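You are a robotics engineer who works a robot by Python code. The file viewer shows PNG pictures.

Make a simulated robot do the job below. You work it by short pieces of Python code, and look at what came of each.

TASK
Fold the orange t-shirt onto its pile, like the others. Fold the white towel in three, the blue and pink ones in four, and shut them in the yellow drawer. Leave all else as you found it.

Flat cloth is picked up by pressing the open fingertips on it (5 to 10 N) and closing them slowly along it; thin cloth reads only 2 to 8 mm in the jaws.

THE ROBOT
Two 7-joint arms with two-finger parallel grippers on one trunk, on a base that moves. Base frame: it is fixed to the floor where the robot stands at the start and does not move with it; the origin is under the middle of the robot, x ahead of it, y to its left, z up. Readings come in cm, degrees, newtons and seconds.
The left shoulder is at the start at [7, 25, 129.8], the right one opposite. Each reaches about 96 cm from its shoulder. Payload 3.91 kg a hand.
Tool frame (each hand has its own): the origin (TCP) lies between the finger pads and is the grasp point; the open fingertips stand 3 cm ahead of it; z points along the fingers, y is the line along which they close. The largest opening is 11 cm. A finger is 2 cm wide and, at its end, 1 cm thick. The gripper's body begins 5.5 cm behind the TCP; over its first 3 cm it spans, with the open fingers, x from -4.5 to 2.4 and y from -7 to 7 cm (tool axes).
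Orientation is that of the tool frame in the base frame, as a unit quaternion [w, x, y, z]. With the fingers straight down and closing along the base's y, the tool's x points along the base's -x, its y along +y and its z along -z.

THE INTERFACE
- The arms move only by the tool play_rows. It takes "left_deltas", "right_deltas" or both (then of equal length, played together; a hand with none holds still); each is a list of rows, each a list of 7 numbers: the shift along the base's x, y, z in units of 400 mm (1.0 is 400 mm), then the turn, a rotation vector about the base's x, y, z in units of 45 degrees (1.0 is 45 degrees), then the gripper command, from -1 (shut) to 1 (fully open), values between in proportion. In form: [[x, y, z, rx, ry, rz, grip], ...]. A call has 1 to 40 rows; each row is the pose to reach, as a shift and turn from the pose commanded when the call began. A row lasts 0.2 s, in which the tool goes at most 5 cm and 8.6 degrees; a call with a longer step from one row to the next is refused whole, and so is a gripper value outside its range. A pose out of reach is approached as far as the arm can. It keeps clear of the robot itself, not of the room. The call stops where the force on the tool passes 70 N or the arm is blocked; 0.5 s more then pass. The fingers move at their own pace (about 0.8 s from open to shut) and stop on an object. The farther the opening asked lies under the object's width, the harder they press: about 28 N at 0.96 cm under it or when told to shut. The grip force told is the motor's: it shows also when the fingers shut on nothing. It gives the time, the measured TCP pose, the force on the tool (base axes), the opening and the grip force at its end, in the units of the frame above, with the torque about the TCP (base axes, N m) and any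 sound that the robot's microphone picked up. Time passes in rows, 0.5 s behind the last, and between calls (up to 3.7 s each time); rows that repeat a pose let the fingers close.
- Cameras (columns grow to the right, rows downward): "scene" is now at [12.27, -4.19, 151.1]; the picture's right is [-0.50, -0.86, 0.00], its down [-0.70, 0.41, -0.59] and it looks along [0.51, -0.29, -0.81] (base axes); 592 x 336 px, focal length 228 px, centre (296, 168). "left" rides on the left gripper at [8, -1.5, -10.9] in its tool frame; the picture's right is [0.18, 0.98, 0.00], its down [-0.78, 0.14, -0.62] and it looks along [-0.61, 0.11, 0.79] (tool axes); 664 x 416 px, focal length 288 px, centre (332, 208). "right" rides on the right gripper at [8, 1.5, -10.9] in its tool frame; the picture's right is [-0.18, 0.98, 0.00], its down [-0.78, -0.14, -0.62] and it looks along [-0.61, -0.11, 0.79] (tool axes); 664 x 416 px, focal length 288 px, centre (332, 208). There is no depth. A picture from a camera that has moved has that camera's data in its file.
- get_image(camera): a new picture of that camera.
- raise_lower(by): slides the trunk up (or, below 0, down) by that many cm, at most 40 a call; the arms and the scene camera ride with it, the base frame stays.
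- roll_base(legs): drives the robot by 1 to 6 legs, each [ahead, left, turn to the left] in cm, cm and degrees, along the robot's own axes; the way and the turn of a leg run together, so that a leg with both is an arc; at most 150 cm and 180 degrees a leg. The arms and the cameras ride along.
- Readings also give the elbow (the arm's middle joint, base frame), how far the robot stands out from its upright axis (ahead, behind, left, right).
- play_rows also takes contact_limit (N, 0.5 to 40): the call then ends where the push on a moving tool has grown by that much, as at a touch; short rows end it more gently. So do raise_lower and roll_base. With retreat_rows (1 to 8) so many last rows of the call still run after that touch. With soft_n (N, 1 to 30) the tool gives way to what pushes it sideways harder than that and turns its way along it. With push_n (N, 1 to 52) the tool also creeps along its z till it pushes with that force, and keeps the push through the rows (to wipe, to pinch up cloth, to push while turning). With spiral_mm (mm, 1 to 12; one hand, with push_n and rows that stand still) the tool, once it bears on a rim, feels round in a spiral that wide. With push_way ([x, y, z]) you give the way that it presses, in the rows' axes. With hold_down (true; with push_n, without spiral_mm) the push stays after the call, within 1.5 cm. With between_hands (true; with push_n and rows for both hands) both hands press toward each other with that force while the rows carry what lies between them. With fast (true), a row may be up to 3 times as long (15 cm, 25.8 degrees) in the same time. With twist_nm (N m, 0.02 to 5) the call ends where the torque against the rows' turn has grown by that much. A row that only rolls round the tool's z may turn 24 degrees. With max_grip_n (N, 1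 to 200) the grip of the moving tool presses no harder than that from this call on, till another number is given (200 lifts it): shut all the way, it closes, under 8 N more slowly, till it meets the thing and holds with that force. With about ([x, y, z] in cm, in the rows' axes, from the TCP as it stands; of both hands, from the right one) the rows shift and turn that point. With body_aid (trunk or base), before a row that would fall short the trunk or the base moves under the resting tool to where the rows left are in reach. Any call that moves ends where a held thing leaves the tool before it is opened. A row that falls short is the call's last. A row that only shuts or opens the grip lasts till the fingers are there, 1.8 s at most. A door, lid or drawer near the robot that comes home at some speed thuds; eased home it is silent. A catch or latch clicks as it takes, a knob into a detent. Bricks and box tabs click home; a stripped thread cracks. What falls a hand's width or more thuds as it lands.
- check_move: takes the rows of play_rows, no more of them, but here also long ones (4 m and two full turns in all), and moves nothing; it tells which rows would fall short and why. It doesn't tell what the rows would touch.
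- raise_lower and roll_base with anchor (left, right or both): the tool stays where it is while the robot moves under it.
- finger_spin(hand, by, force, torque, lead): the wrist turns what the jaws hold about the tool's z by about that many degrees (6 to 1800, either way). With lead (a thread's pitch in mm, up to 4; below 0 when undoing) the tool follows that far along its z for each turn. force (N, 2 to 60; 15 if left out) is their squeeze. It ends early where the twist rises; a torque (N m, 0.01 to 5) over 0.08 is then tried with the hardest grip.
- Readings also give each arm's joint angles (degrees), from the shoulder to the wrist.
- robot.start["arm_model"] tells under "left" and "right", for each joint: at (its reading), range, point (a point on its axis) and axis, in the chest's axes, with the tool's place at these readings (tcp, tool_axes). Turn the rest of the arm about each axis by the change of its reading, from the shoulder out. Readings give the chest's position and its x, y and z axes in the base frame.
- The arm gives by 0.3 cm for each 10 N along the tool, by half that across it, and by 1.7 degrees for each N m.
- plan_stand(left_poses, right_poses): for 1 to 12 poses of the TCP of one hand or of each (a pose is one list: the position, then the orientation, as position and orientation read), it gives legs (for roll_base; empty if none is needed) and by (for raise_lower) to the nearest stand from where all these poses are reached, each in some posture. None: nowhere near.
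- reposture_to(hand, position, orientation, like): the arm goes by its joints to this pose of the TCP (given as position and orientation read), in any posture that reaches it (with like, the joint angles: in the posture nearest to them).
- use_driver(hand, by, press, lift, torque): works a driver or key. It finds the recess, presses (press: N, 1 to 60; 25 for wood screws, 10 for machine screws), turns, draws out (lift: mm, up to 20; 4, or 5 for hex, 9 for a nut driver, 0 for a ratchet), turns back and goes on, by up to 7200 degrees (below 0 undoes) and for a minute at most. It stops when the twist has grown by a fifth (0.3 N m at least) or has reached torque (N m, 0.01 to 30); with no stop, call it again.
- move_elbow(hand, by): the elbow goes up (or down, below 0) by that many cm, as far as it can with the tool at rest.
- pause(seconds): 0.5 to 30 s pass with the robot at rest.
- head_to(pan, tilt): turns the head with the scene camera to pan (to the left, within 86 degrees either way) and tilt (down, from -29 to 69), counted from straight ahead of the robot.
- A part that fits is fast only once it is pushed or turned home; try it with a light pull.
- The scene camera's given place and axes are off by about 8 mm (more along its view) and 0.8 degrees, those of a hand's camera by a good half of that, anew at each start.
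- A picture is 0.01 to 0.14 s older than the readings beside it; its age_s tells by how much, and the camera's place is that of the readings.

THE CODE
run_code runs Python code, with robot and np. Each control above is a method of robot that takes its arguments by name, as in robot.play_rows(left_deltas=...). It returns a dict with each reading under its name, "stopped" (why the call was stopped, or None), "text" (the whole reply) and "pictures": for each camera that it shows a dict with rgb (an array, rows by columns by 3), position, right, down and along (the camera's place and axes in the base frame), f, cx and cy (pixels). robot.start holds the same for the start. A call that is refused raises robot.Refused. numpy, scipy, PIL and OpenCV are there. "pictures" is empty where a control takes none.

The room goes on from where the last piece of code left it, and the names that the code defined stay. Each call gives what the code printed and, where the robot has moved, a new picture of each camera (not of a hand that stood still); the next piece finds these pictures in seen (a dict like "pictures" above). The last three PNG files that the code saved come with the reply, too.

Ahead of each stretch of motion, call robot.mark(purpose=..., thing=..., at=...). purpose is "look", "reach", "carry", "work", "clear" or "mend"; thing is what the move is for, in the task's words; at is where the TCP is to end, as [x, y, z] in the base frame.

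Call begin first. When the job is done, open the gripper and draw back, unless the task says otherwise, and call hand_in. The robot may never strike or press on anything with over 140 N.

Request:
begin()

```text
The code runs in /workdir/runs/start0.
time_s: 0.0
left_position: [42.36, 0.78, 83.19]
left_orientation: [-0.003, -0.001, 1.0, 0.002]
left_contact_force: [0.0, 0.0, 0.0]
left_wrist_torque: [0.0, 0.0, 0.0]
left_grip_width: 11.02
left_grip_force: 0.1
left_joint angles: [37.4, 18.7, -73.0, 103.7, 41.4, -96.8, 74.4]
left_elbow: [30.88, 36.0, 99.59]
right_position: [41.33, -39.89, 85.39]
right_orientation: [-0.004, 0.0, 1.0, 0.001]
right_contact_force: [0.0, 0.0, 0.0]
right_wrist_torque: [0.0, 0.0, 0.0]
right_grip_width: 11.02
right_grip_force: 0.2
right_joint angles: [8.3, 64.0, -34.1, 114.7, 56.2, -80.9, 37.3]
right_elbow: [11.29, -60.5, 111.71]
trunk travel left (down, up): [-73.3, 20.7]
robot x, y, heading: [0.1, 0.09, -0.2]
stands out: [47.0, 29.0, 43.0, 69.0]
chest position: [0.37, -0.19, 129.77]
chest axes: [[1.0, 0.0, -0.0027], [0.0, 1.0, 0.0014], [0.0027, -0.0014, 1.0]]
head pan, tilt: [-30.2, 53.9]
at 0 s; pictures: scene, right, left
```

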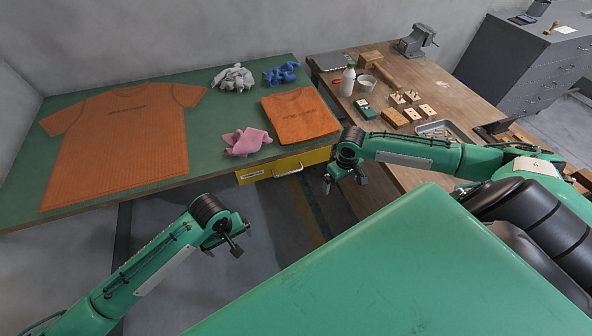

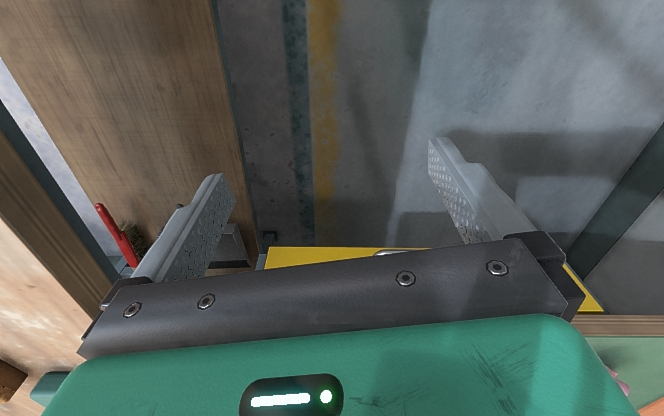

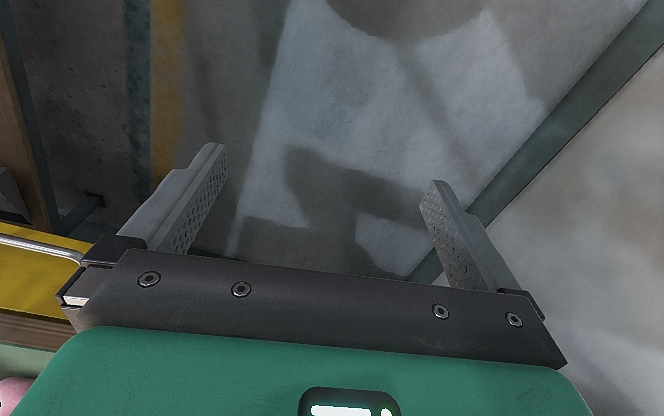

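```python
import json
from PIL import Image
import cv2
print(robot.start.keys())
for k,v in robot.start.items():
    if k not in ('pictures','text'): print(k, v)
P=robot.start['pictures']
for k,v in P.items(): print(k,{a:b for a,b in v.items() if a!='rgb'})
im=Image.fromarray(P['scene']['rgb']); im.resize((592*3,336*3),Image.LANCZOS).save('s0.png')
```

```text
dict_keys(['stopped', 'text', 'time_s', 'left_position', 'left_orientation', 'left_contact_force', 'left_wrist_torque', 'left_grip_width', 'left_grip_force', 'left_joint angles', 'left_elbow', 'right_position', 'right_orientation', 'right_contact_force', 'right_wrist_torque', 'right_grip_width', 'right_grip_force', 'right_joint angles', 'right_elbow', 'trunk travel left (down, up)', 'robot x, y, heading', 'stands out', 'chest position', 'chest axes', 'head pan, tilt', 'pictures', 'arm_model'])
stopped None
time_s 0.0
left_position [42.36, 0.78, 83.19]
left_orientation [-0.003, -0.001, 1.0, 0.002]
left_contact_force [0.0, 0.0, 0.0]
left_wrist_torque [0.0, 0.0, 0.0]
left_grip_width 11.02
left_grip_force 0.1
left_joint angles [37.4, 18.7, -73.0, 103.7, 41.4, -96.8, 74.4]
left_elbow [30.88, 36.0, 99.59]
right_position [41.33, -39.89, 85.39]
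right_orientation [-0.004, 0.0, 1.0, 0.001]
right_contact_force [0.0, 0.0, 0.0]
right_wrist_torque [0.0, 0.0, 0.0]
right_grip_width 11.02
right_grip_force 0.2
right_joint angles [8.3, 64.0, -34.1, 114.7, 56.2, -80.9, 37.3]
right_elbow [11.29, -60.5, 111.71]
trunk travel left (down, up) [-73.3, 20.7]
robot x, y, heading [0.1, 0.09, -0.2]
stands out [47.0, 29.0, 43.0, 69.0]
chest position [0.37, -0.19, 129.77]
chest axes [[1.0, 0.0, -0.0027], [0.0, 1.0, 0.0014], [0.0027, -0.0014, 1.0]]
head pan, tilt [-30.2, 53.9]
arm_model {'left': {'at': [37.41, 18.67, -72.99, 103.68, 41.37, -96.82, 74.36], 'range': [[-66.0, 170.0], [-23.0, 147.0], [-147.0, 147.0], [2.0, 144.0], [-164.0, 164.0], [-115.0, 115.0], [-172.0, 172.0]], 'point': [[6.64, 17.62, 0.03], [6.64, 25.18, 0.02], [13.58, 29.01, -9.0], [30.59, 36.13, -30.16], [35.1, 25.01, -30.27], [41.9, 0.96, -27.34], [41.9, 0.97, -32.84]], 'axis': [[0.0, -1.0, 0.0014], [0.7926, 0.0008, 0.6097], [-0.5776, -0.3191, 0.7513], [-0.7008, -0.2781, -0.6569], [-0.27, 0.9558, -0.1165], [-0.9623, -0.2719, -0.0006], [0.0001, -0.0024, 1.0]], 'slides': [False, False, False, False, False, False, False], 'tcp': [41.9, 1.01, -46.34], 'tool_axes': [[-1.0, -0.0025, 0.0001], [-0.0025, 1.0, 0.0024], [-0.0001, 0.0024, -1.0]]}, 'right': {'at': [8.31, 64.05, -34.06, 114.65, 56.23, -80.87, 37.31], 'range': [[-66.0, 170.0], [-23.0, 147.0], [-147.0, 147.0], [2.0, 144.0], [-164.0, 164.0], [-115.0, 115.0], [-172.0, 172.0]], 'point': [[6.64, -17.26, 0.08], [6.64, -24.82, 0.09], [7.42, -35.62, -5.09], [11.01, -60.32, -17.93], [21.17, -54.68, -20.95], [40.92, -39.64, -25.03], [40.9, -39.65, -30.53]], 'axis': [[0.0, -1.0, 0.0014], [-0.9891, -0.0002, -0.1472], [0.0644, -0.8998, -0.4316], [0.4443, -0.3614, 0.8197], [0.7852, 0.5976, -0.1622], [0.6055, -0.7959, -0.001],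 [-0.0035, -0.0014, -1.0]], 'slides': [False, False, False, False, False, False, False], 'tcp': [40.86, -39.67, -44.03], 'tool_axes': [[-1.0, 0.0009, 0.0035], [0.0009, 1.0, -0.0014], [-0.0035, -0.0014, -1.0]]}}
scene {'position': array([ 12.27,  -4.19, 151.1 ]), 'right': array([-5.026e-01, -8.645e-01,  2.000e-04]), 'down': array([-0.7002,  0.407 , -0.5865]), 'along': array([ 0.507 , -0.2949, -0.8099]), 'f': 228.4, 'cx': 296.0, 'cy': 168.0, 'age_s': 0.053}
right {'position': array([ 33.43, -38.52,  96.33]), 'right': array([ 1.782e-01,  9.839e-01, -2.000e-04]), 'down': array([ 0.7814, -0.1414,  0.6079]), 'along': array([ 0.5981, -0.1085, -0.794 ]), 'f': 287.8, 'cx': 332.0, 'cy': 208.0, 'age_s': 0.035}
left {'position': array([34.43, -0.81, 94.16]), 'right': array([-0.1814,  0.9834,  0.0062]), 'down': array([0.7787, 0.1397, 0.6117]), 'along': array([ 0.6007,  0.1158, -0.7911]), 'f': 287.8, 'cx': 332.0, 'cy': 208.0, 'age_s': 0.051}
at 0 s; pictures: s0.png
```

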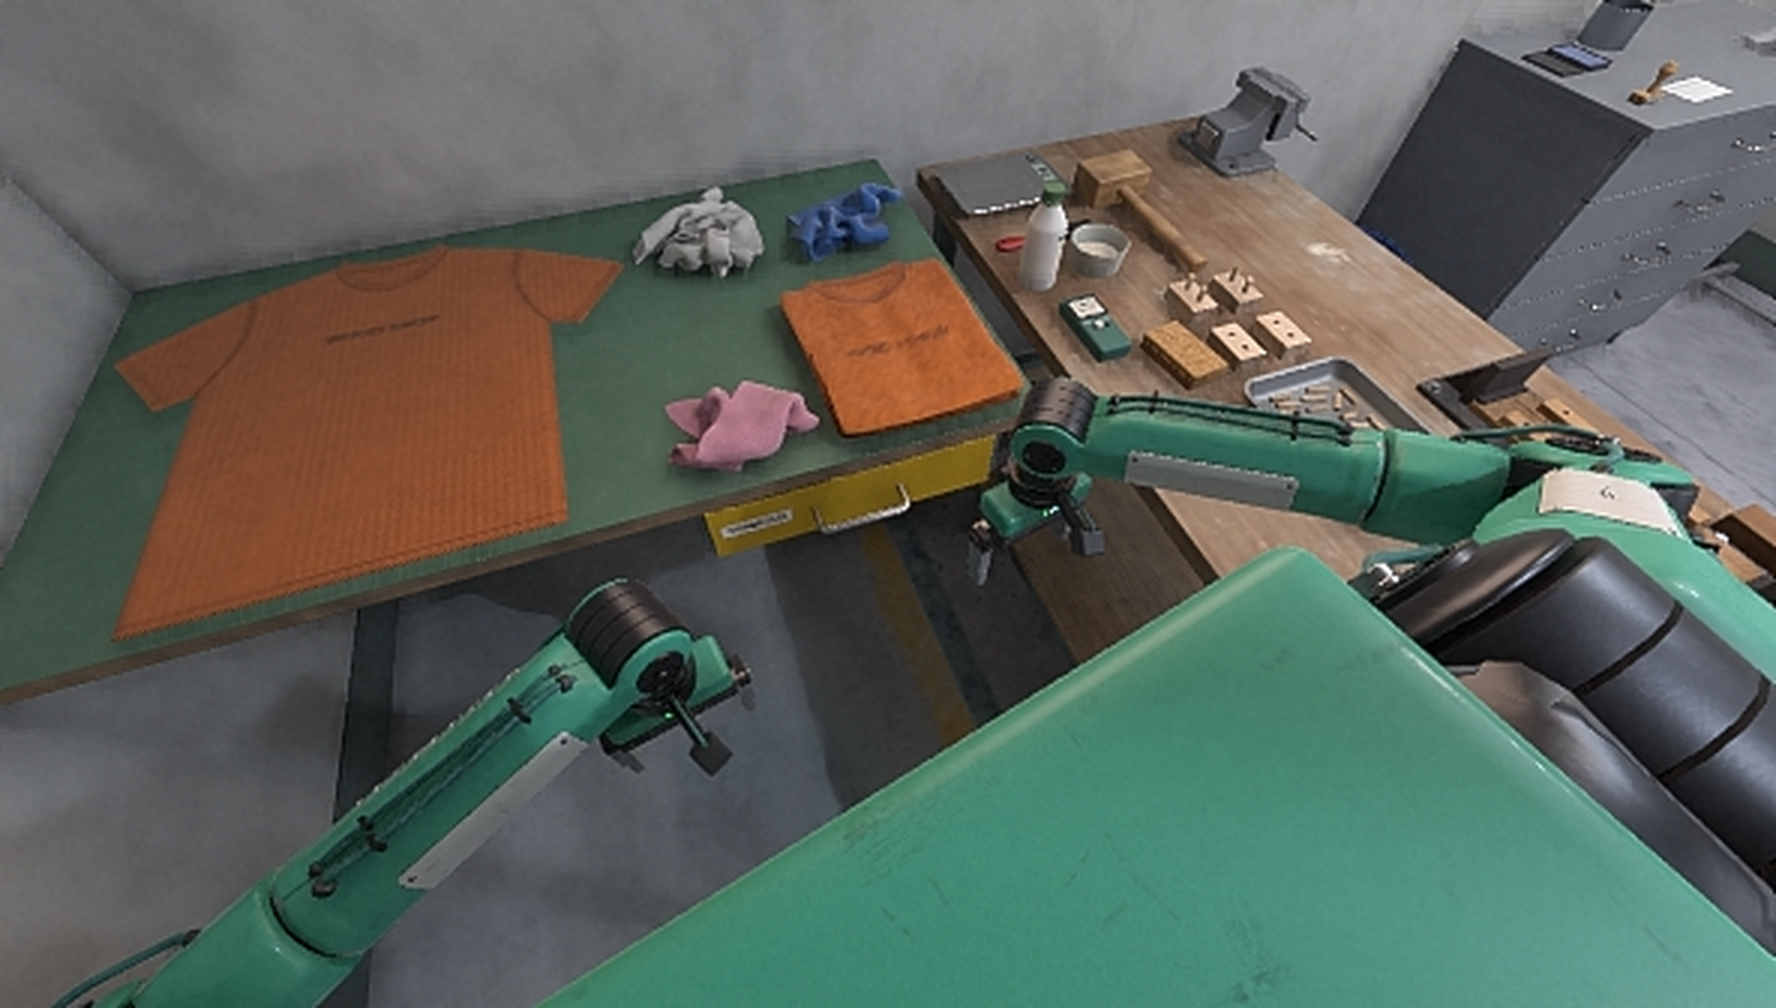

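```python
from scipy.spatial.transform import Rotation as Rot, Slerp
from PIL import ImageDraw
def ray(p,u,v):
    d=np.array(p['along'])+np.array(p['right'])*(u-p['cx'])/p['f']+np.array(p['down'])*(v-p['cy'])/p['f']
    return d/np.linalg.norm(d)
def hit(p,u,v,z):
    d=ray(p,u,v); o=np.array(p['position']); return o+d*(z-o[2])/d[2]
def proj(p,X):
    X=np.asarray(X,float)-np.array(p['position']); a=X@np.array(p['along'])
    return np.stack([p['cx']+p['f']*(X@np.array(p['right']))/a, p['cy']+p['f']*(X@np.array(p['down']))/a],-1)
def tri(obs):
    A=np.zeros((3,3));b=np.zeros(3)
    for p,u,v in obs:
        d=ray(p,u,v);M=np.eye(3)-np.outer(d,d);A+=M;b+=M@np.array(p['position'])
    X=np.linalg.solve(A,b)
    return X,[np.round(proj(p,X)-[u,v],1) for p,u,v in obs]
def ortho(p,z,x0,x1,y0,y1,s=8,name=None,grid=10,marks=None):
    xs=x1-(np.arange(int((x1-x0)*s))+.5)/s; ys=y1-(np.arange(int((y1-y0)*s))+.5)/s
    X,Y=np.meshgrid(xs,ys,indexing='ij'); W=np.stack([X,Y,np.full_like(X,z)],-1)
    uv=proj(p,W).astype(np.float32)
    a=(W-np.array(p['position']))@np.array(p['along']); uv[a<1]=-100
    out=cv2.remap(p['rgb'],uv[...,0]-.5,uv[...,1]-.5,cv2.INTER_CUBIC)
    if name:
        im=Image.fromarray(out); d=ImageDraw.Draw(im,'RGBA')
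        if grid:
            for x in np.arange(np.ceil(x0/grid)*grid,x1+.01,grid):
                r=(x1-x)*s; d.line([(0,r),(im.width,r)],fill=(255,255,255,70)); d.text((2,r-11),'%g'%x,fill=(255,255,0,255))
            for y in np.arange(np.ceil(y0/grid)*grid,y1+.01,grid):
                c=(y1-y)*s; d.line([(c,0),(c,im.height)],fill=(255,255,255,70)); d.text((c+2,2),'%g'%y,fill=(255,255,0,255))
        for m in (marks or []):
            r=(x1-m[0])*s;c=(y1-m[1])*s; d.ellipse([c-3,r-3,c+3,r+3],outline=(0,255,255,255))
        im.save(name)
    return out
def snap(cam,n=1):
    ps=[robot.get_image(camera=cam)['pictures'][cam] for i in range(n)]
    p=dict(ps[-1]); p['rgb']=np.mean([q['rgb'].astype(float) for q in ps],0).round().astype(np.uint8); return p
def crop(p,u0,v0,u1,v1,k,name,gain=1,tick=None):
    a=np.clip(p['rgb'][v0:v1,u0:u1].astype(float)*gain,0,255).astype(np.uint8)
    im=Image.fromarray(a).resize((int((u1-u0)*k),int((v1-v0)*k)),Image.BICUBIC)
    d=ImageDraw.Draw(im,'RGBA'); tick=tick or 20
    for u in range(-(-u0//tick)*tick,u1,tick):
        d.line([((u-u0)*k,0),((u-u0)*k,8)],fill=(255,255,0,255)); d.text(((u-u0)*k+2,8),str(u),fill=(255,255,0,255))
    for v in range(-(-v0//tick)*tick,v1,tick):
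        d.line([(0,(v-v0)*k),(8,(v-v0)*k)],fill=(255,255,0,255)); d.text((9,(v-v0)*k-5),str(v),fill=(255,255,0,255))
    im.save(name)
S0=snap('scene',4); R0=snap('right',2); L0=snap('left',2)
ortho(S0,75,30,150,-110,80,7,'o.png')
crop(S0,200,40,370,200,7,'c.png')
print(hit(S0,0,229,75),hit(S0,340,133,75),hit(S0,292,53,75),hit(S0,45,97,75))
```

```text
[88.72818721 69.34146958 75.        ] [ 66.96532791 -59.55484373  75.        ] [140.68408741 -75.86629286  75.        ] [167.06303878  59.8878335   75.        ]
at 0 s; pictures: o.png, c.png
```

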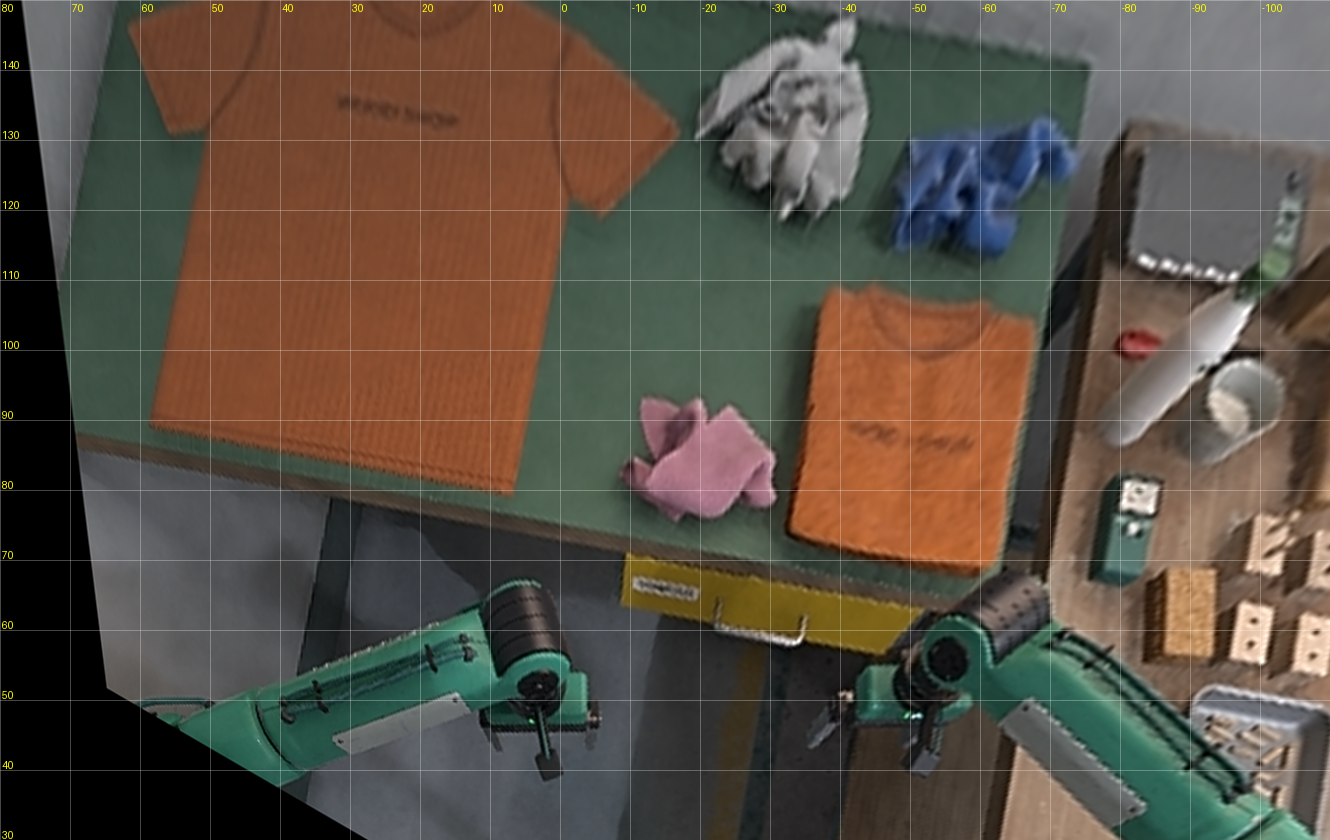

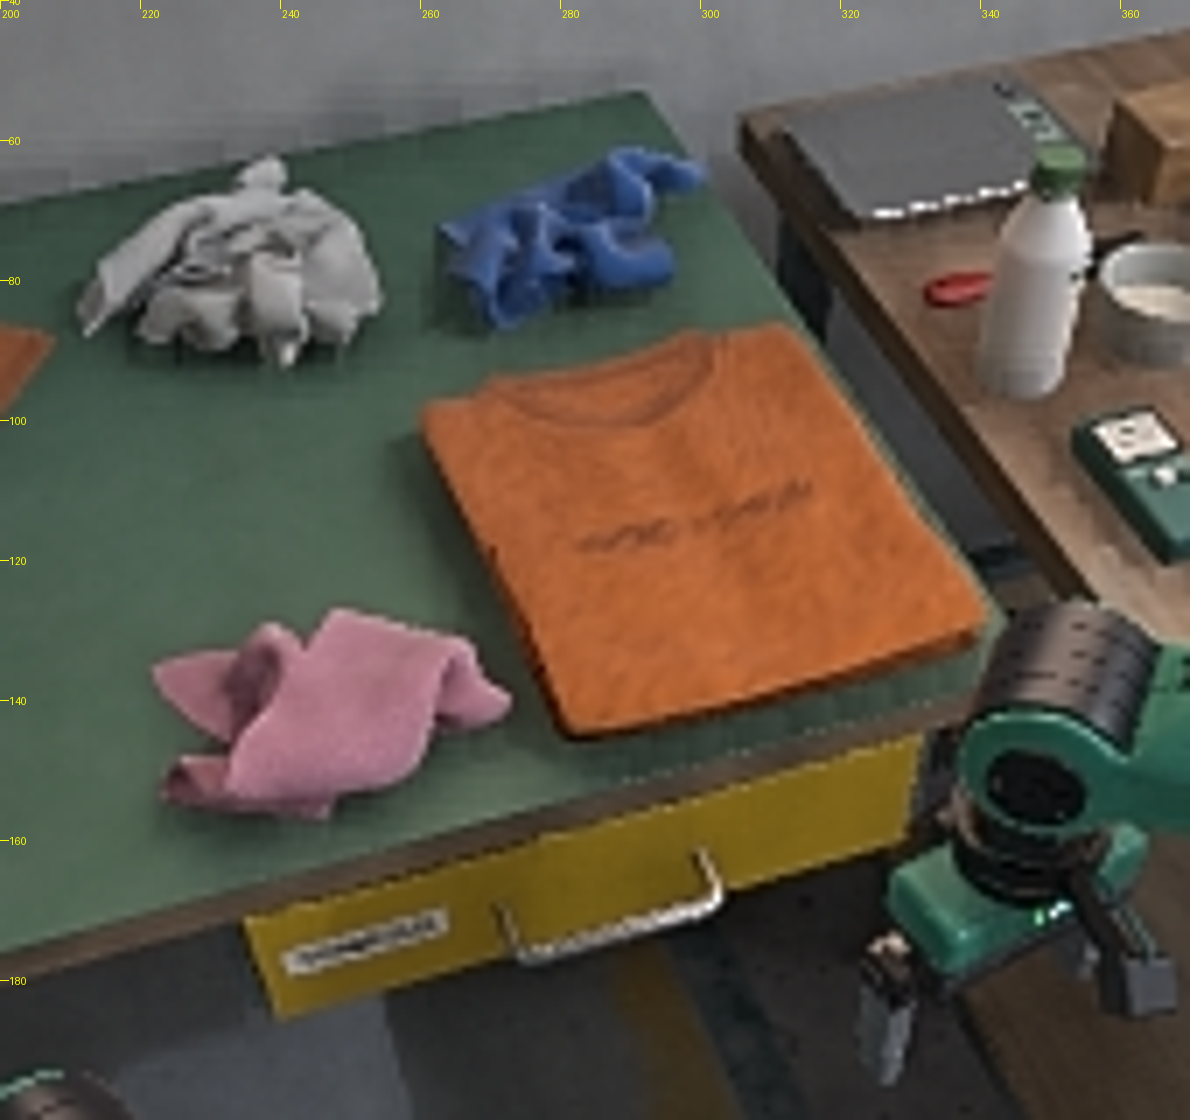

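```python
crop(R0,240,220,664,416,3,'a.png',1.0)
crop(L0,0,200,200,416,5,'b.png',1.3)
crop(S0,0,40,230,250,6,'c.png',1.2)
```

```text
at 0 s; pictures: a.png, b.png, c.png
```

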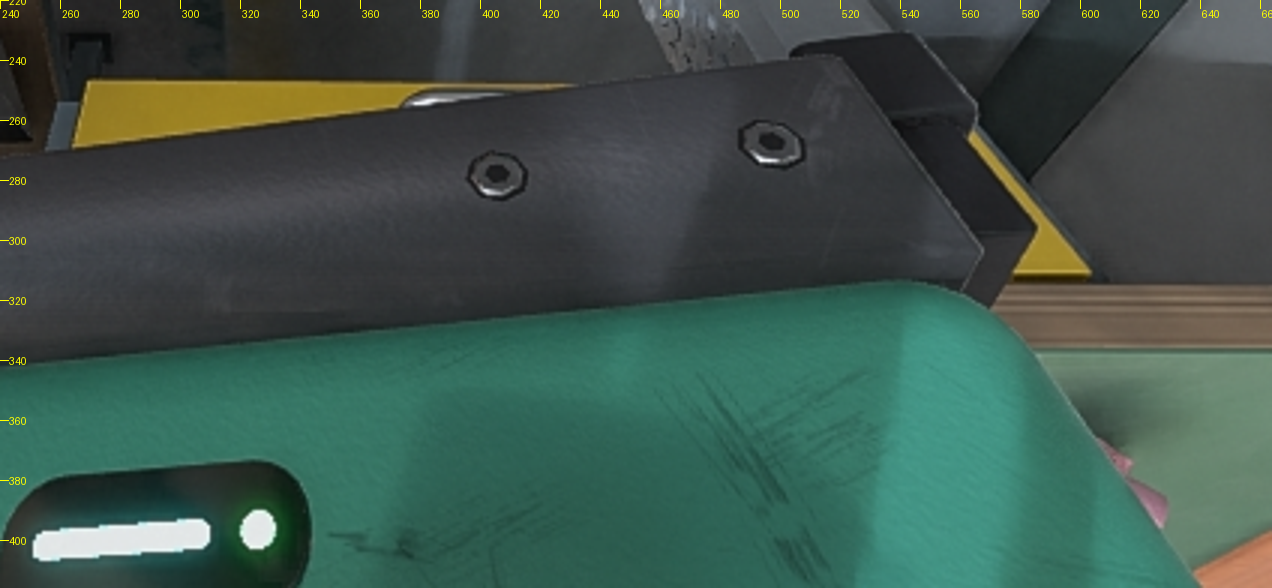

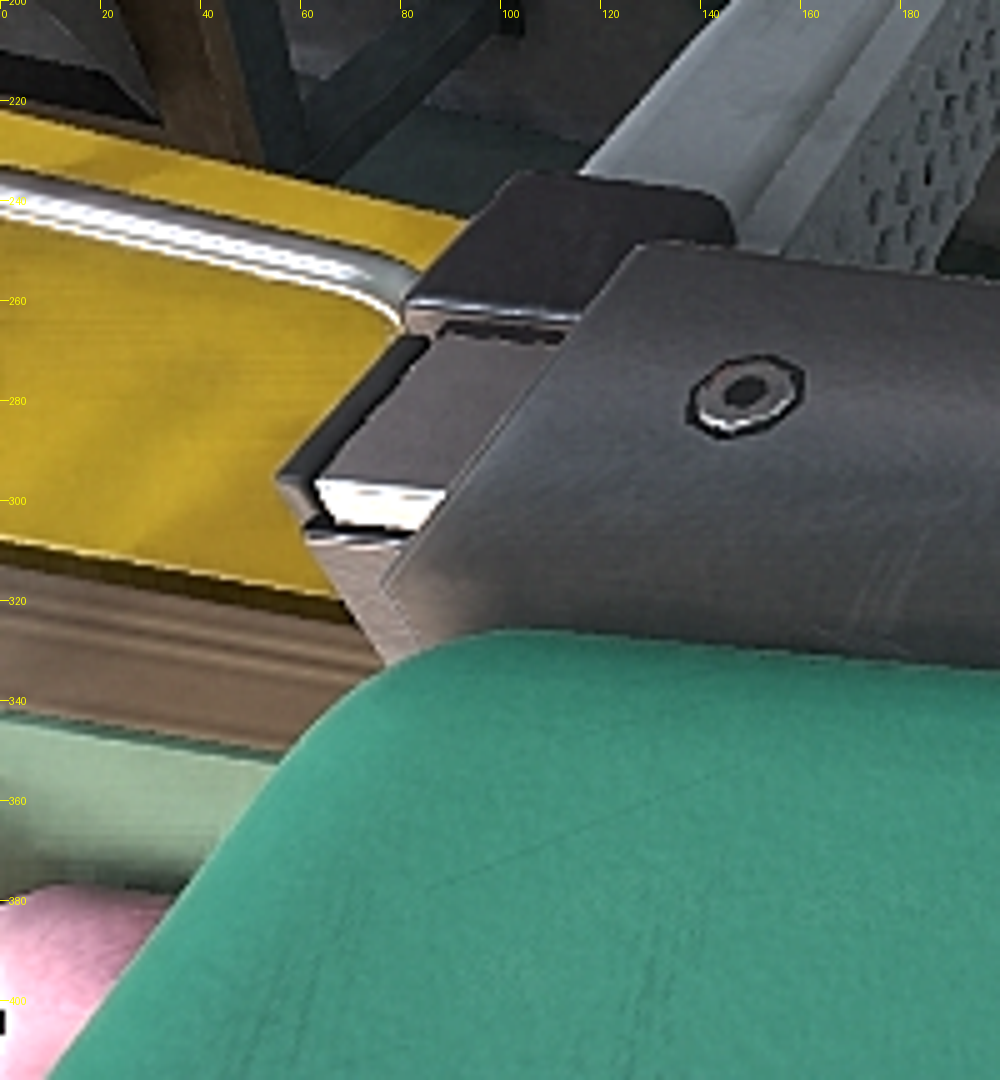

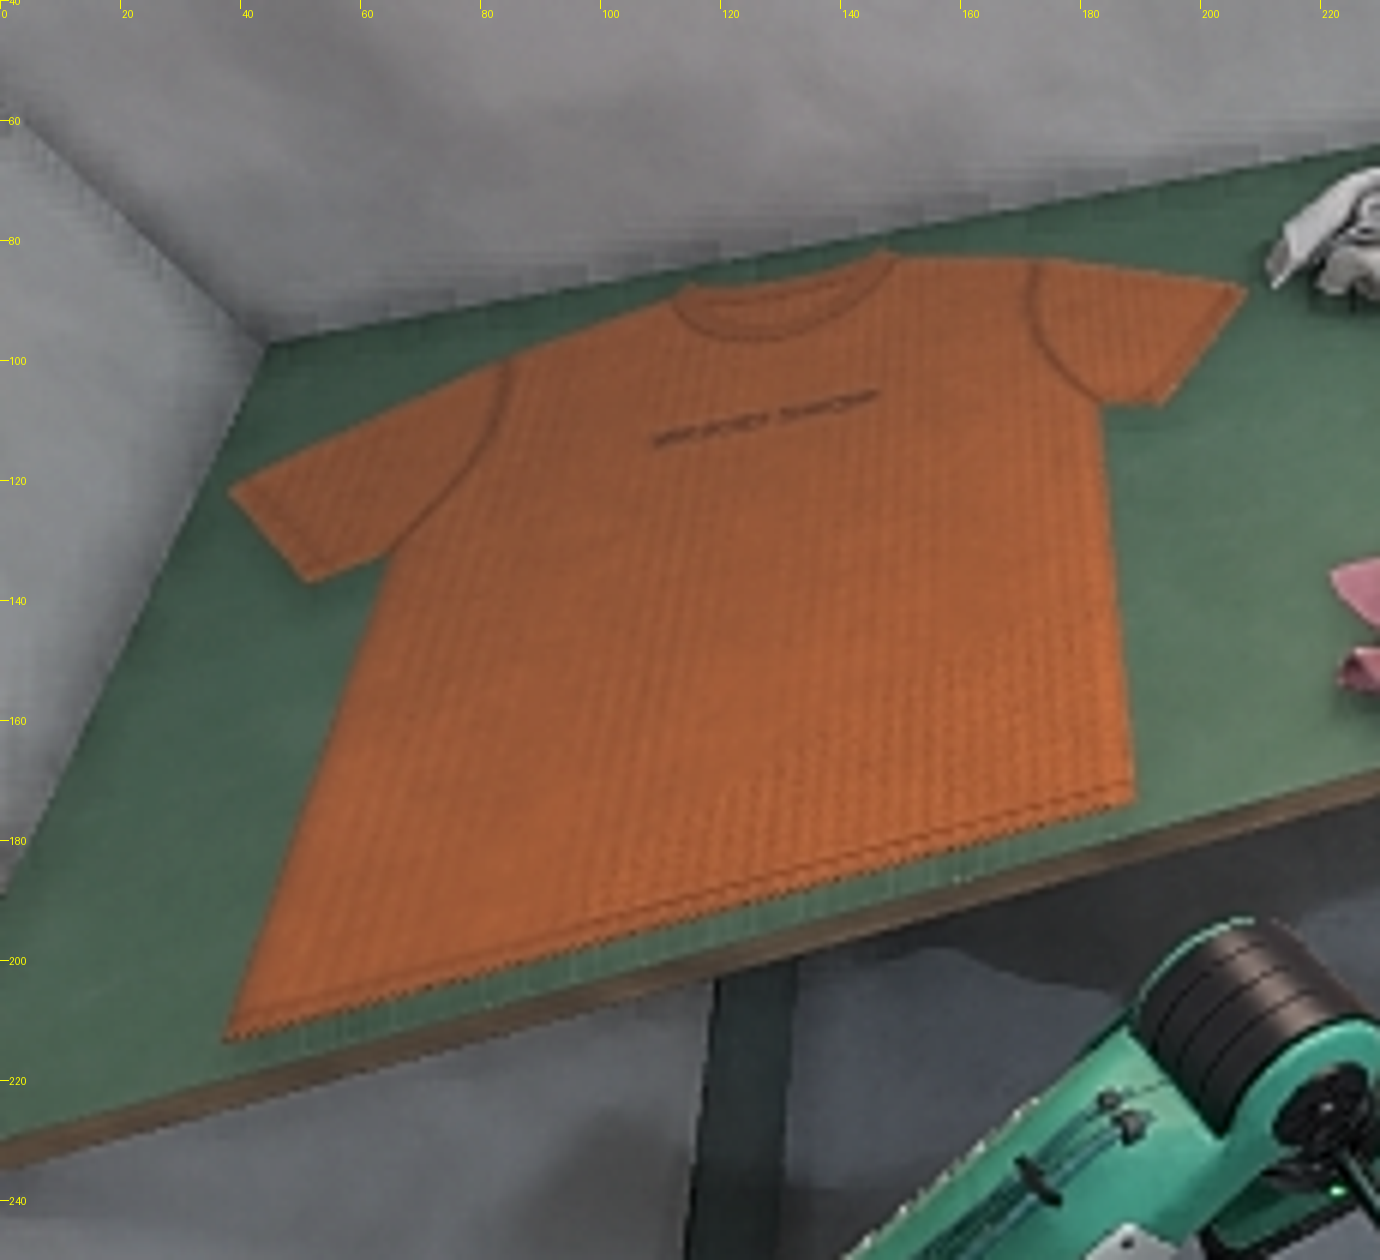

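```python
for z in [70,72,74,75,76,78,80]:
    a=hit(S0,0,230,z); b=hit(S0,230,168,z); c=hit(S0,340,133,z); c=hit(S0,310,146.3,z)
    d=(c-a)[:2]; d/=np.linalg.norm(d); n=np.array([-d[1],d[0]])
    print(z, np.degrees(np.arctan2(n[1],n[0])).round(2),[round((q-a)[:2]@n,2) for q in [b,hit(R0,590,336,z),hit(R0,660,336.5,z),hit(L0,2,342.5,z),hit(L0,55,350.5,z)]], a[:2]@n)
print(tri([(S0,235,170.8),(R0,603.5,311)]))
print(tri([(S0,330,160),(R0,268.5,246.5)]))
```

```text
70 -10.7 [np.float64(-0.05), np.float64(10.07), np.float64(10.14), np.float64(18.7), np.float64(18.76)] 77.89892678420868
72 -10.7 [np.float64(-0.05), np.float64(8.03), np.float64(8.09), np.float64(15.12), np.float64(15.18)] 76.29438019554489
74 -10.7 [np.float64(-0.05), np.float64(5.99), np.float64(6.05), np.float64(11.55), np.float64(11.59)] 74.6898336068811
75 -10.7 [np.float64(-0.05), np.float64(4.97), np.float64(5.03), np.float64(9.76), np.float64(9.8)] 73.88756031254918
76 -10.7 [np.float64(-0.05), np.float64(3.95), np.float64(4.0), np.float64(7.97), np.float64(8.01)] 73.0852870182173
78 -10.7 [np.float64(-0.05), np.float64(1.91), np.float64(1.96), np.float64(4.39), np.float64(4.42)] 71.48074042955348
80 -10.7 [np.float64(-0.05), np.float64(-0.13), np.float64(-0.08), np.float64(0.81), np.float64(0.84)] 69.87619384088968
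(array([71.78089569, -9.91782842, 74.81052783]), [array([ 0.1, -1. ]), array([ 1.2, -2.9])])
(array([ 63.03912655, -53.35316876,  63.97777616]), [array([ 1. , -1.2]), array([ 4. , -2.9])])
at 0 s; pictures: none, as the robot has not moved
```

```python
TH=np.radians(-10.7); RT=Rot.from_euler('z',TH); RTm=RT.as_matrix()
def B(p): return RTm@np.asarray(p,float)     # table axes -> base
def T(p): return RTm.T@np.asarray(p,float)   # base -> table axes
def tp(p):
    q=dict(p)
    for k in ('position','right','down','along'): q[k]=T(p[k])
    return q
ZT=80.2
s0=tp(S0)
ortho(s0,ZT,55,155,-65,95,9,'o.png')
for n,(u,v) in dict(hemL=(37,213.5),hemR=(189.3,173.6),pitL=(64.5,132),pitR=(183.3,107.3),slL1=(38,121.7),slL2=(51.5,137),slR1=(207.8,88),slR2=(194,107.5),shL=(85,100),shR=(172,83.3),nkL=(114.5,87.2),nkR=(147,81.7),tabFL=(45,97),tabFR=(292,53),tabNR=(344,129)).items():
    print(n,hit(s0,u,v,ZT).round(1))
for z in (82,83,84):
  print(z,[hit(s0,u,v,z).round(1)[:2] for u,v in [(260,97.5),(312.5,86),(341,128.5),(281,144)]])
print([hit(s0,u,v,ZT).round(1)[:2] for u,v in [(340,131.5),(282,146)]])
```

```text
hemL [72.4 69.1 80.2]
hemR [72.2 19.8 80.2]
pitL [112.7  69.   80.2]
pitR [112.6  19.6  80.2]
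slL1 [124.   81.7  80.2]
slL2 [111.2  73.6  80.2]
slR1 [124.1   6.8  80.2]
slR2 [110.8  14.8  80.2]
shL [134.2  64.5  80.2]
shR [134.5  24.   80.2]
nkL [140.8  52.1  80.2]
nkR [140.4  36.4  80.2]
tabFL [143.5  83.6  80.2]
tabFR [142.8 -45.2  80.2]
tabNR [ 74.1 -45.8  80.2]
82 [array([105.3, -16.2]), array([105.4, -43.4]), array([ 73.2, -43.6]), array([ 73.3, -16.8])]
83 [array([103.9, -16. ]), array([104.1, -42.8]), array([ 72.4, -43. ]), array([ 72.5, -16.6])]
84 [array([102.6, -15.7]), array([102.7, -42.2]), array([ 71.5, -42.4]), array([ 71.6, -16.4])]
[array([ 73.3, -43.5]), array([ 73.7, -17.3])]
at 0 s; pictures: o.png
```

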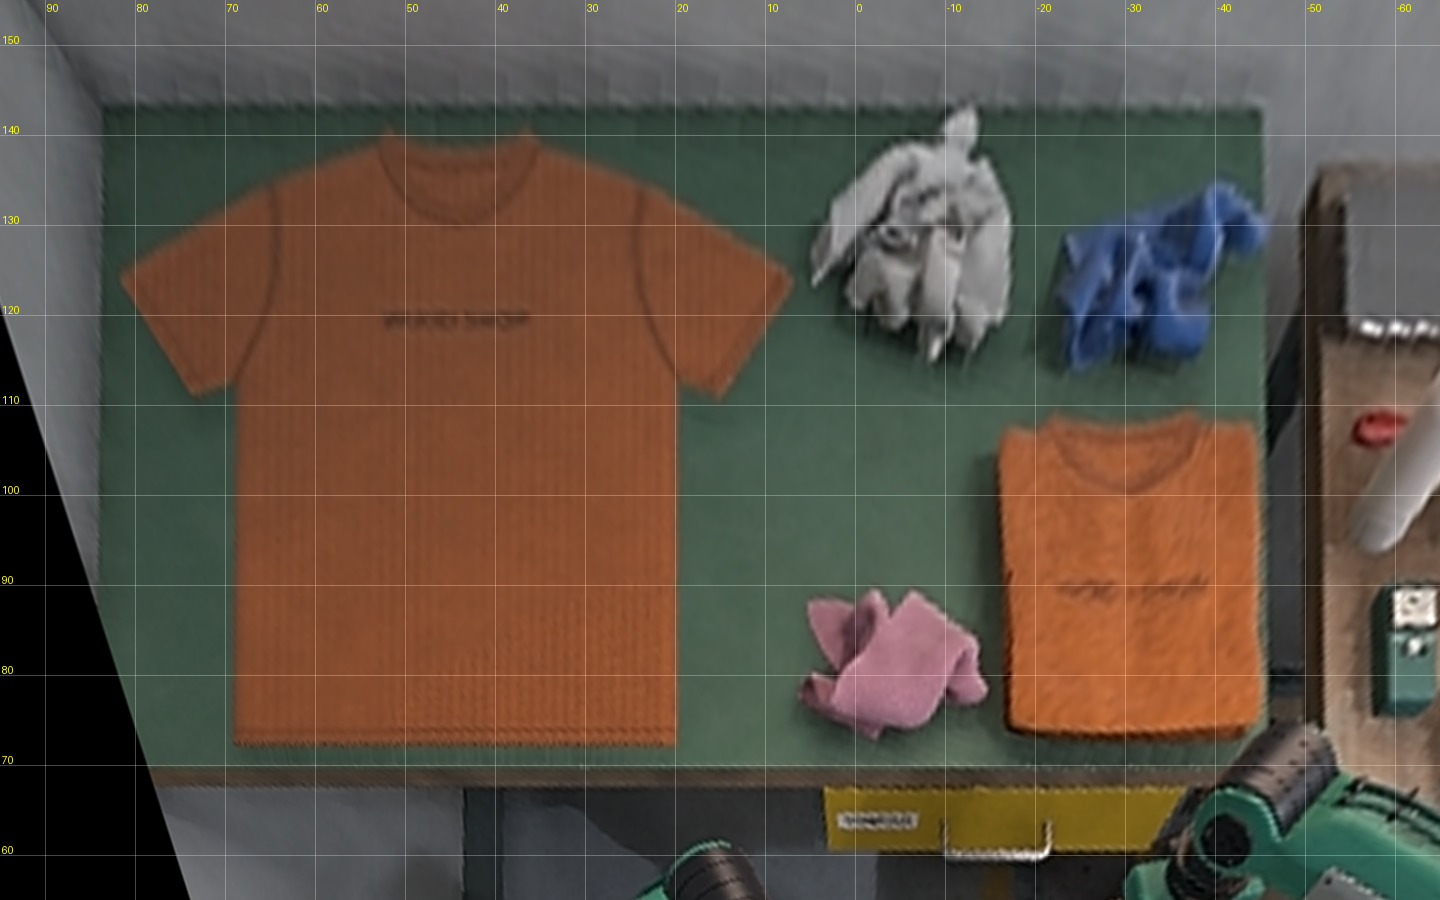

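```python
import time
l0=tp(L0); r0=tp(R0)
crop(L0,380,0,664,416,2.5,'a.png',1.2)
crop(snap('scene',12),250,75,350,155,12,'b.png',1.2,10)
print('baseboard',[hit(l0,u,v,0).round(1) for u,v in [(470,205),(630,22)]],[hit(s0,u,v,0).round(1) for u,v in [(131,205),(130,245)]])
for z in (135,138,141): print('chest',z,[hit(S0,u,v,z).round(1) for u,v in [(180,335),(420,187),(432,183),(591,318)]])
r=robot.check_move(left_deltas=[[0.5,0.5,0,0,0,-2,1]],right_deltas=[[0.5,0.5,0,0,0,2,1]]); print(r)
qd=lambda R:[float(x) for x in np.roll(R.as_quat(),1)]
DOWN=Rot.from_quat([0,1,0,0])
RL=RT*Rot.from_euler('z',-90,degrees=True)*DOWN; RR=RT*Rot.from_euler('z',90,degrees=True)*DOWN
print(robot.plan_stand(left_poses=[list(B([131,67,83]))+qd(RL),list(B([75,67,83]))+qd(RL)],right_poses=[list(B([131,22,83]))+qd(RR),list(B([75,22,83]))+qd(RR)]))
```

```text
baseboard [array([80., 85.,  0.]), array([11.4, 86.1,  0. ])] [array([124.7,  86.5,   0. ]), array([93.5, 85.2,  0. ])]
chest 135 [array([ 15.5,   1.6, 135. ]), array([ 15.6, -17.9, 135. ]), array([ 15.3, -19. , 135. ]), array([  4.2, -19.6, 135. ])]
chest 138 [array([ 14.9,   0.5, 138. ]), array([ 15. , -15.3, 138. ]), array([ 14.8, -16.3, 138. ]), array([  5.7, -16.7, 138. ])]
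chest 141 [array([ 14.3,  -0.6, 141. ]), array([ 14.3, -12.8, 141. ]), array([ 14.2, -13.5, 141. ]), array([  7.2, -13.9, 141. ])]
{'stopped': None, 'text': 'every row is in reach', 'every row is in reach': '', 'pictures': {}}
{'stopped': None, 'text': 'legs: [[82.5, 37.5, 0.0]]\nby: 0.0', 'legs': [[82.5, 37.5, 0.0]], 'by': 0.0, 'pictures': {}}
at 0 s; pictures: scene, a.png, b.png
```

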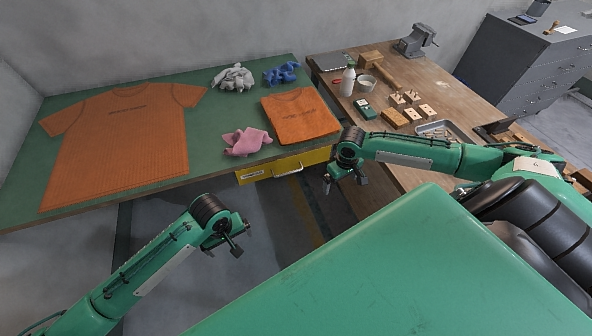

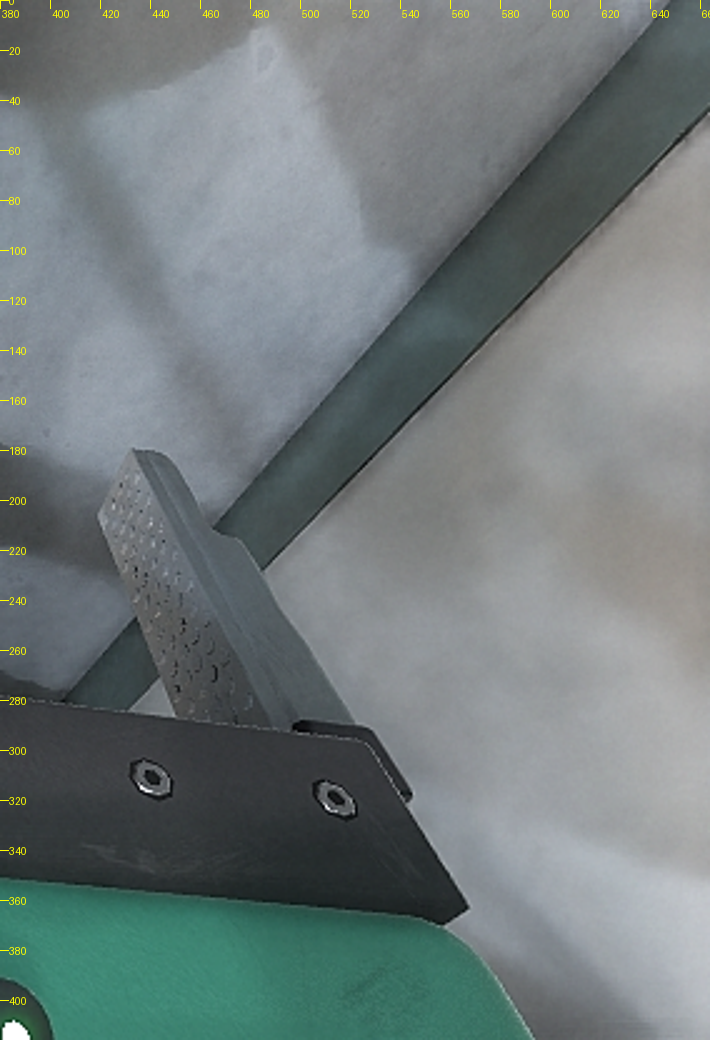

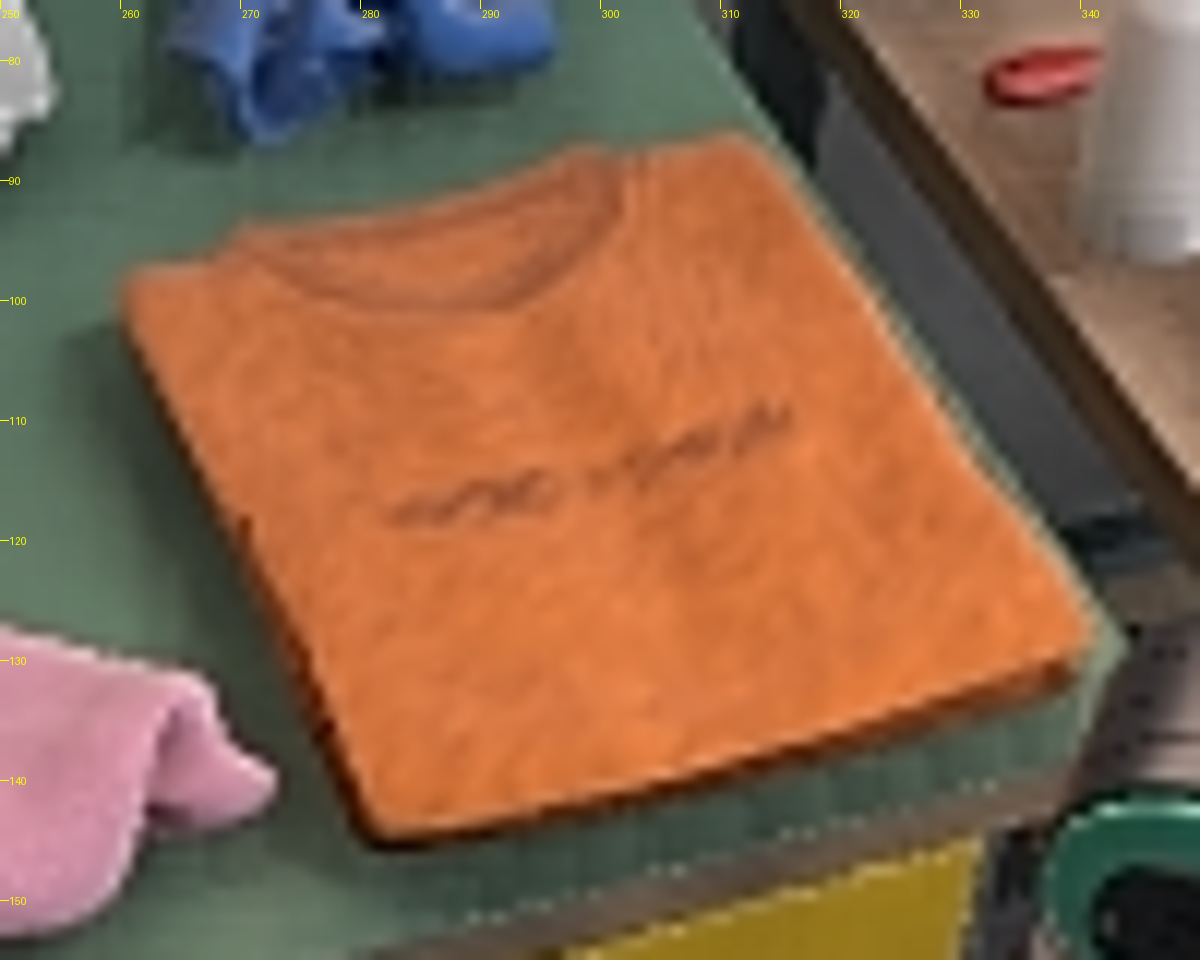

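```python
from scipy.optimize import least_squares
AM=robot.start['arm_model']
def fk(h,q):
    m=AM[h]; R=np.eye(3); t=np.zeros(3); pts=[]
    for i in range(7):
        p=np.array(m['point'][i]); a=np.array(m['axis'][i]); a=a/np.linalg.norm(a)
        pts.append(R@p+t)
        Ri=Rot.from_rotvec(a*np.radians(q[i]-m['at'][i])).as_matrix()
        t=R@(p-Ri@p)+t; R=R@Ri
    return R@np.array(m['tcp'])+t, R@np.array(m['tool_axes']).T, pts
def ik(h,p,Rm,q0,w=0.02):
    lo,hi=np.array(AM[h]['range']).T; q0=np.clip(q0,lo+2.1,hi-2.1)
    def f(q):
        a,b,_=fk(h,q)
        return np.r_[a-p, Rot.from_matrix(b@Rm.T).as_rotvec()*30, (q-q0)*w*0.1]
    s=least_squares(f,q0,bounds=(lo+2,hi-2),max_nfev=60)
    return s.x,np.linalg.norm(s.fun[:6])
def tool(yaw=0,pitch=0,roll=0):
    # table axes. yaw: about z; pitch>0 leans the fingers to point ahead (+x); roll>0 leans them to point left (+y)
    return Rot.from_euler('y',-pitch,degrees=True)*Rot.from_euler('x',roll,degrees=True)*Rot.from_euler('z',yaw,degrees=True)*DOWN
def simpath(h,stand,poses,q0):
    x,y,hd,zc=stand; Rb=Rot.from_euler('z',hd,degrees=True); c=np.array([x,y,zc]); q=np.array(q0,float); out=[]
    for p,R in poses:
        q,e=ik(h,Rb.inv().apply(np.array(p)-c),(Rb.inv()*R).as_matrix(),q)
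        pts=fk(h,q)[2]; out.append(q)
        print(h,np.round(p),'err %.1f'%e,q.round(0),'elbow',(Rb.apply(pts[3])+c).round(0))
    return out
qL=robot.start['left_joint angles'];qR=robot.start['right_joint angles']
for st in [(45,38,0,130),(52,38,0,122)]:
    print(st)
    simpath('left',st,[([85,67,100],tool(-90)),([75,67,83],tool(-90)),([75,67,120],tool(-90,30)),([75,67,150],tool(-90,60)),([100,67,115],tool(-90,20)),([131,67,84],tool(-90,0))],qL)
    simpath('right',st,[([85,22,100],tool(90)),([75,22,83],tool(90)),([75,22,120],tool(90,30)),([75,22,150],tool(90,60)),([100,22,115],tool(90,20)),([131,22,84],tool(90,0))],qR)
```

```text
(45, 38, 0, 130)
left [ 85  67 100] err 0.0 [ 49.  65. -64. 132.  70. -92. -28.] elbow [ 66.  99. 119.]
left [75 67 83] err 0.0 [ 28.  66. -77. 129.  42. -73. -22.] elbow [ 61.  99. 114.]
left [ 75  67 120] err 11.2 [ 155.   76. -134.  142.   99.  -81.  -29.] elbow [ 58. 102. 140.]
left [ 75  67 150] err 0.0 [168.  72. -91. 140. 106. -96. -21.] elbow [ 55. 101. 144.]
left [100  67 115] err 0.0 [ 118.   58. -120.  120.   82.  -68.  -28.] elbow [ 72.  96. 140.]
left [131  67  84] err 5.9 [  72.    5. -112.    6.  111.  -64.  -90.] elbow [ 89.  65. 117.]
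right [ 85  22 100] err 0.0 [  42.   40.  -57.  130.   61. -110.  -16.] elbow [ 74. -11. 107.]
right [75 22 83] err 0.0 [ 24.  44. -72. 128.  36. -91. -15.] elbow [ 64. -13. 103.]
right [ 75  22 120] err 9.6 [ 141.   30. -116.  142.  101.  -69.   14.] elbow [ 74.  -5. 157.]
right [ 75  22 150] err 0.0 [168.  48. -91. 138. 107. -89.   0.] elbow [ 58. -15. 158.]
right [100  22 115] err 0.0 [ 118.   39. -120.  119.   84.  -65.  -11.] elbow [ 80. -11. 145.]
right [131  22  84] err 6.2 [  71.   -3. -109.    6.  105.  -64.  -80.] elbow [ 89.  17. 117.]
(52, 38, 0, 122)
left [ 85  67 100] err 1.9 [ 62.  72. -67. 142.  84. -95. -22.] elbow [ 71. 101. 116.]
left [75 67 83] err 2.6 [  61.   73. -113.  142.   45.  -69.  -10.] elbow [ 70. 101. 115.]
left [ 75  67 120] err 11.2 [ 168.   79. -111.  142.  126. -101.  -25.] elbow [ 61. 102. 131.]
left [ 75  67 150] err 0.0 [ 168.   65.  -76.  128.  116. -108.  -22.] elbow [ 62.  99. 140.]
left [100  67 115] err 0.0 [ 123.   65. -108.  129.   90.  -82.  -27.] elbow [ 74.  99. 132.]
left [131  67  84] err 0.0 [  79.   19. -104.   33.   99.  -72.  -75.] elbow [ 96.  74. 114.]
right [ 85  22 100] err 0.9 [  55.   41.  -60.  142.   78. -113.    1.] elbow [ 85. -12. 105.]
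right [75 22 83] err 1.5 [ 47.  46. -98. 142.  42. -91.   8.] elbow [ 80. -14. 102.]
right [ 75  22 120] err 9.5 [ 168.   33. -108.  142.  133.  -72.    3.] elbow [ 66.  -7. 156.]
right [ 75  22 150] err 0.0 [ 168.   45.  -76.  126.  117. -103.   -4.] elbow [ 64. -14. 151.]
right [100  22 115] err 0.0 [ 122.   45. -107.  128.   92.  -78.   -8.] elbow [ 84. -14. 137.]
right [131  22  84] err 0.0 [  79.    7. -105.   30.   98.  -72.  -67.] elbow [ 98.  10. 114.]
at 0 s; pictures: none, as the robot has not moved
```

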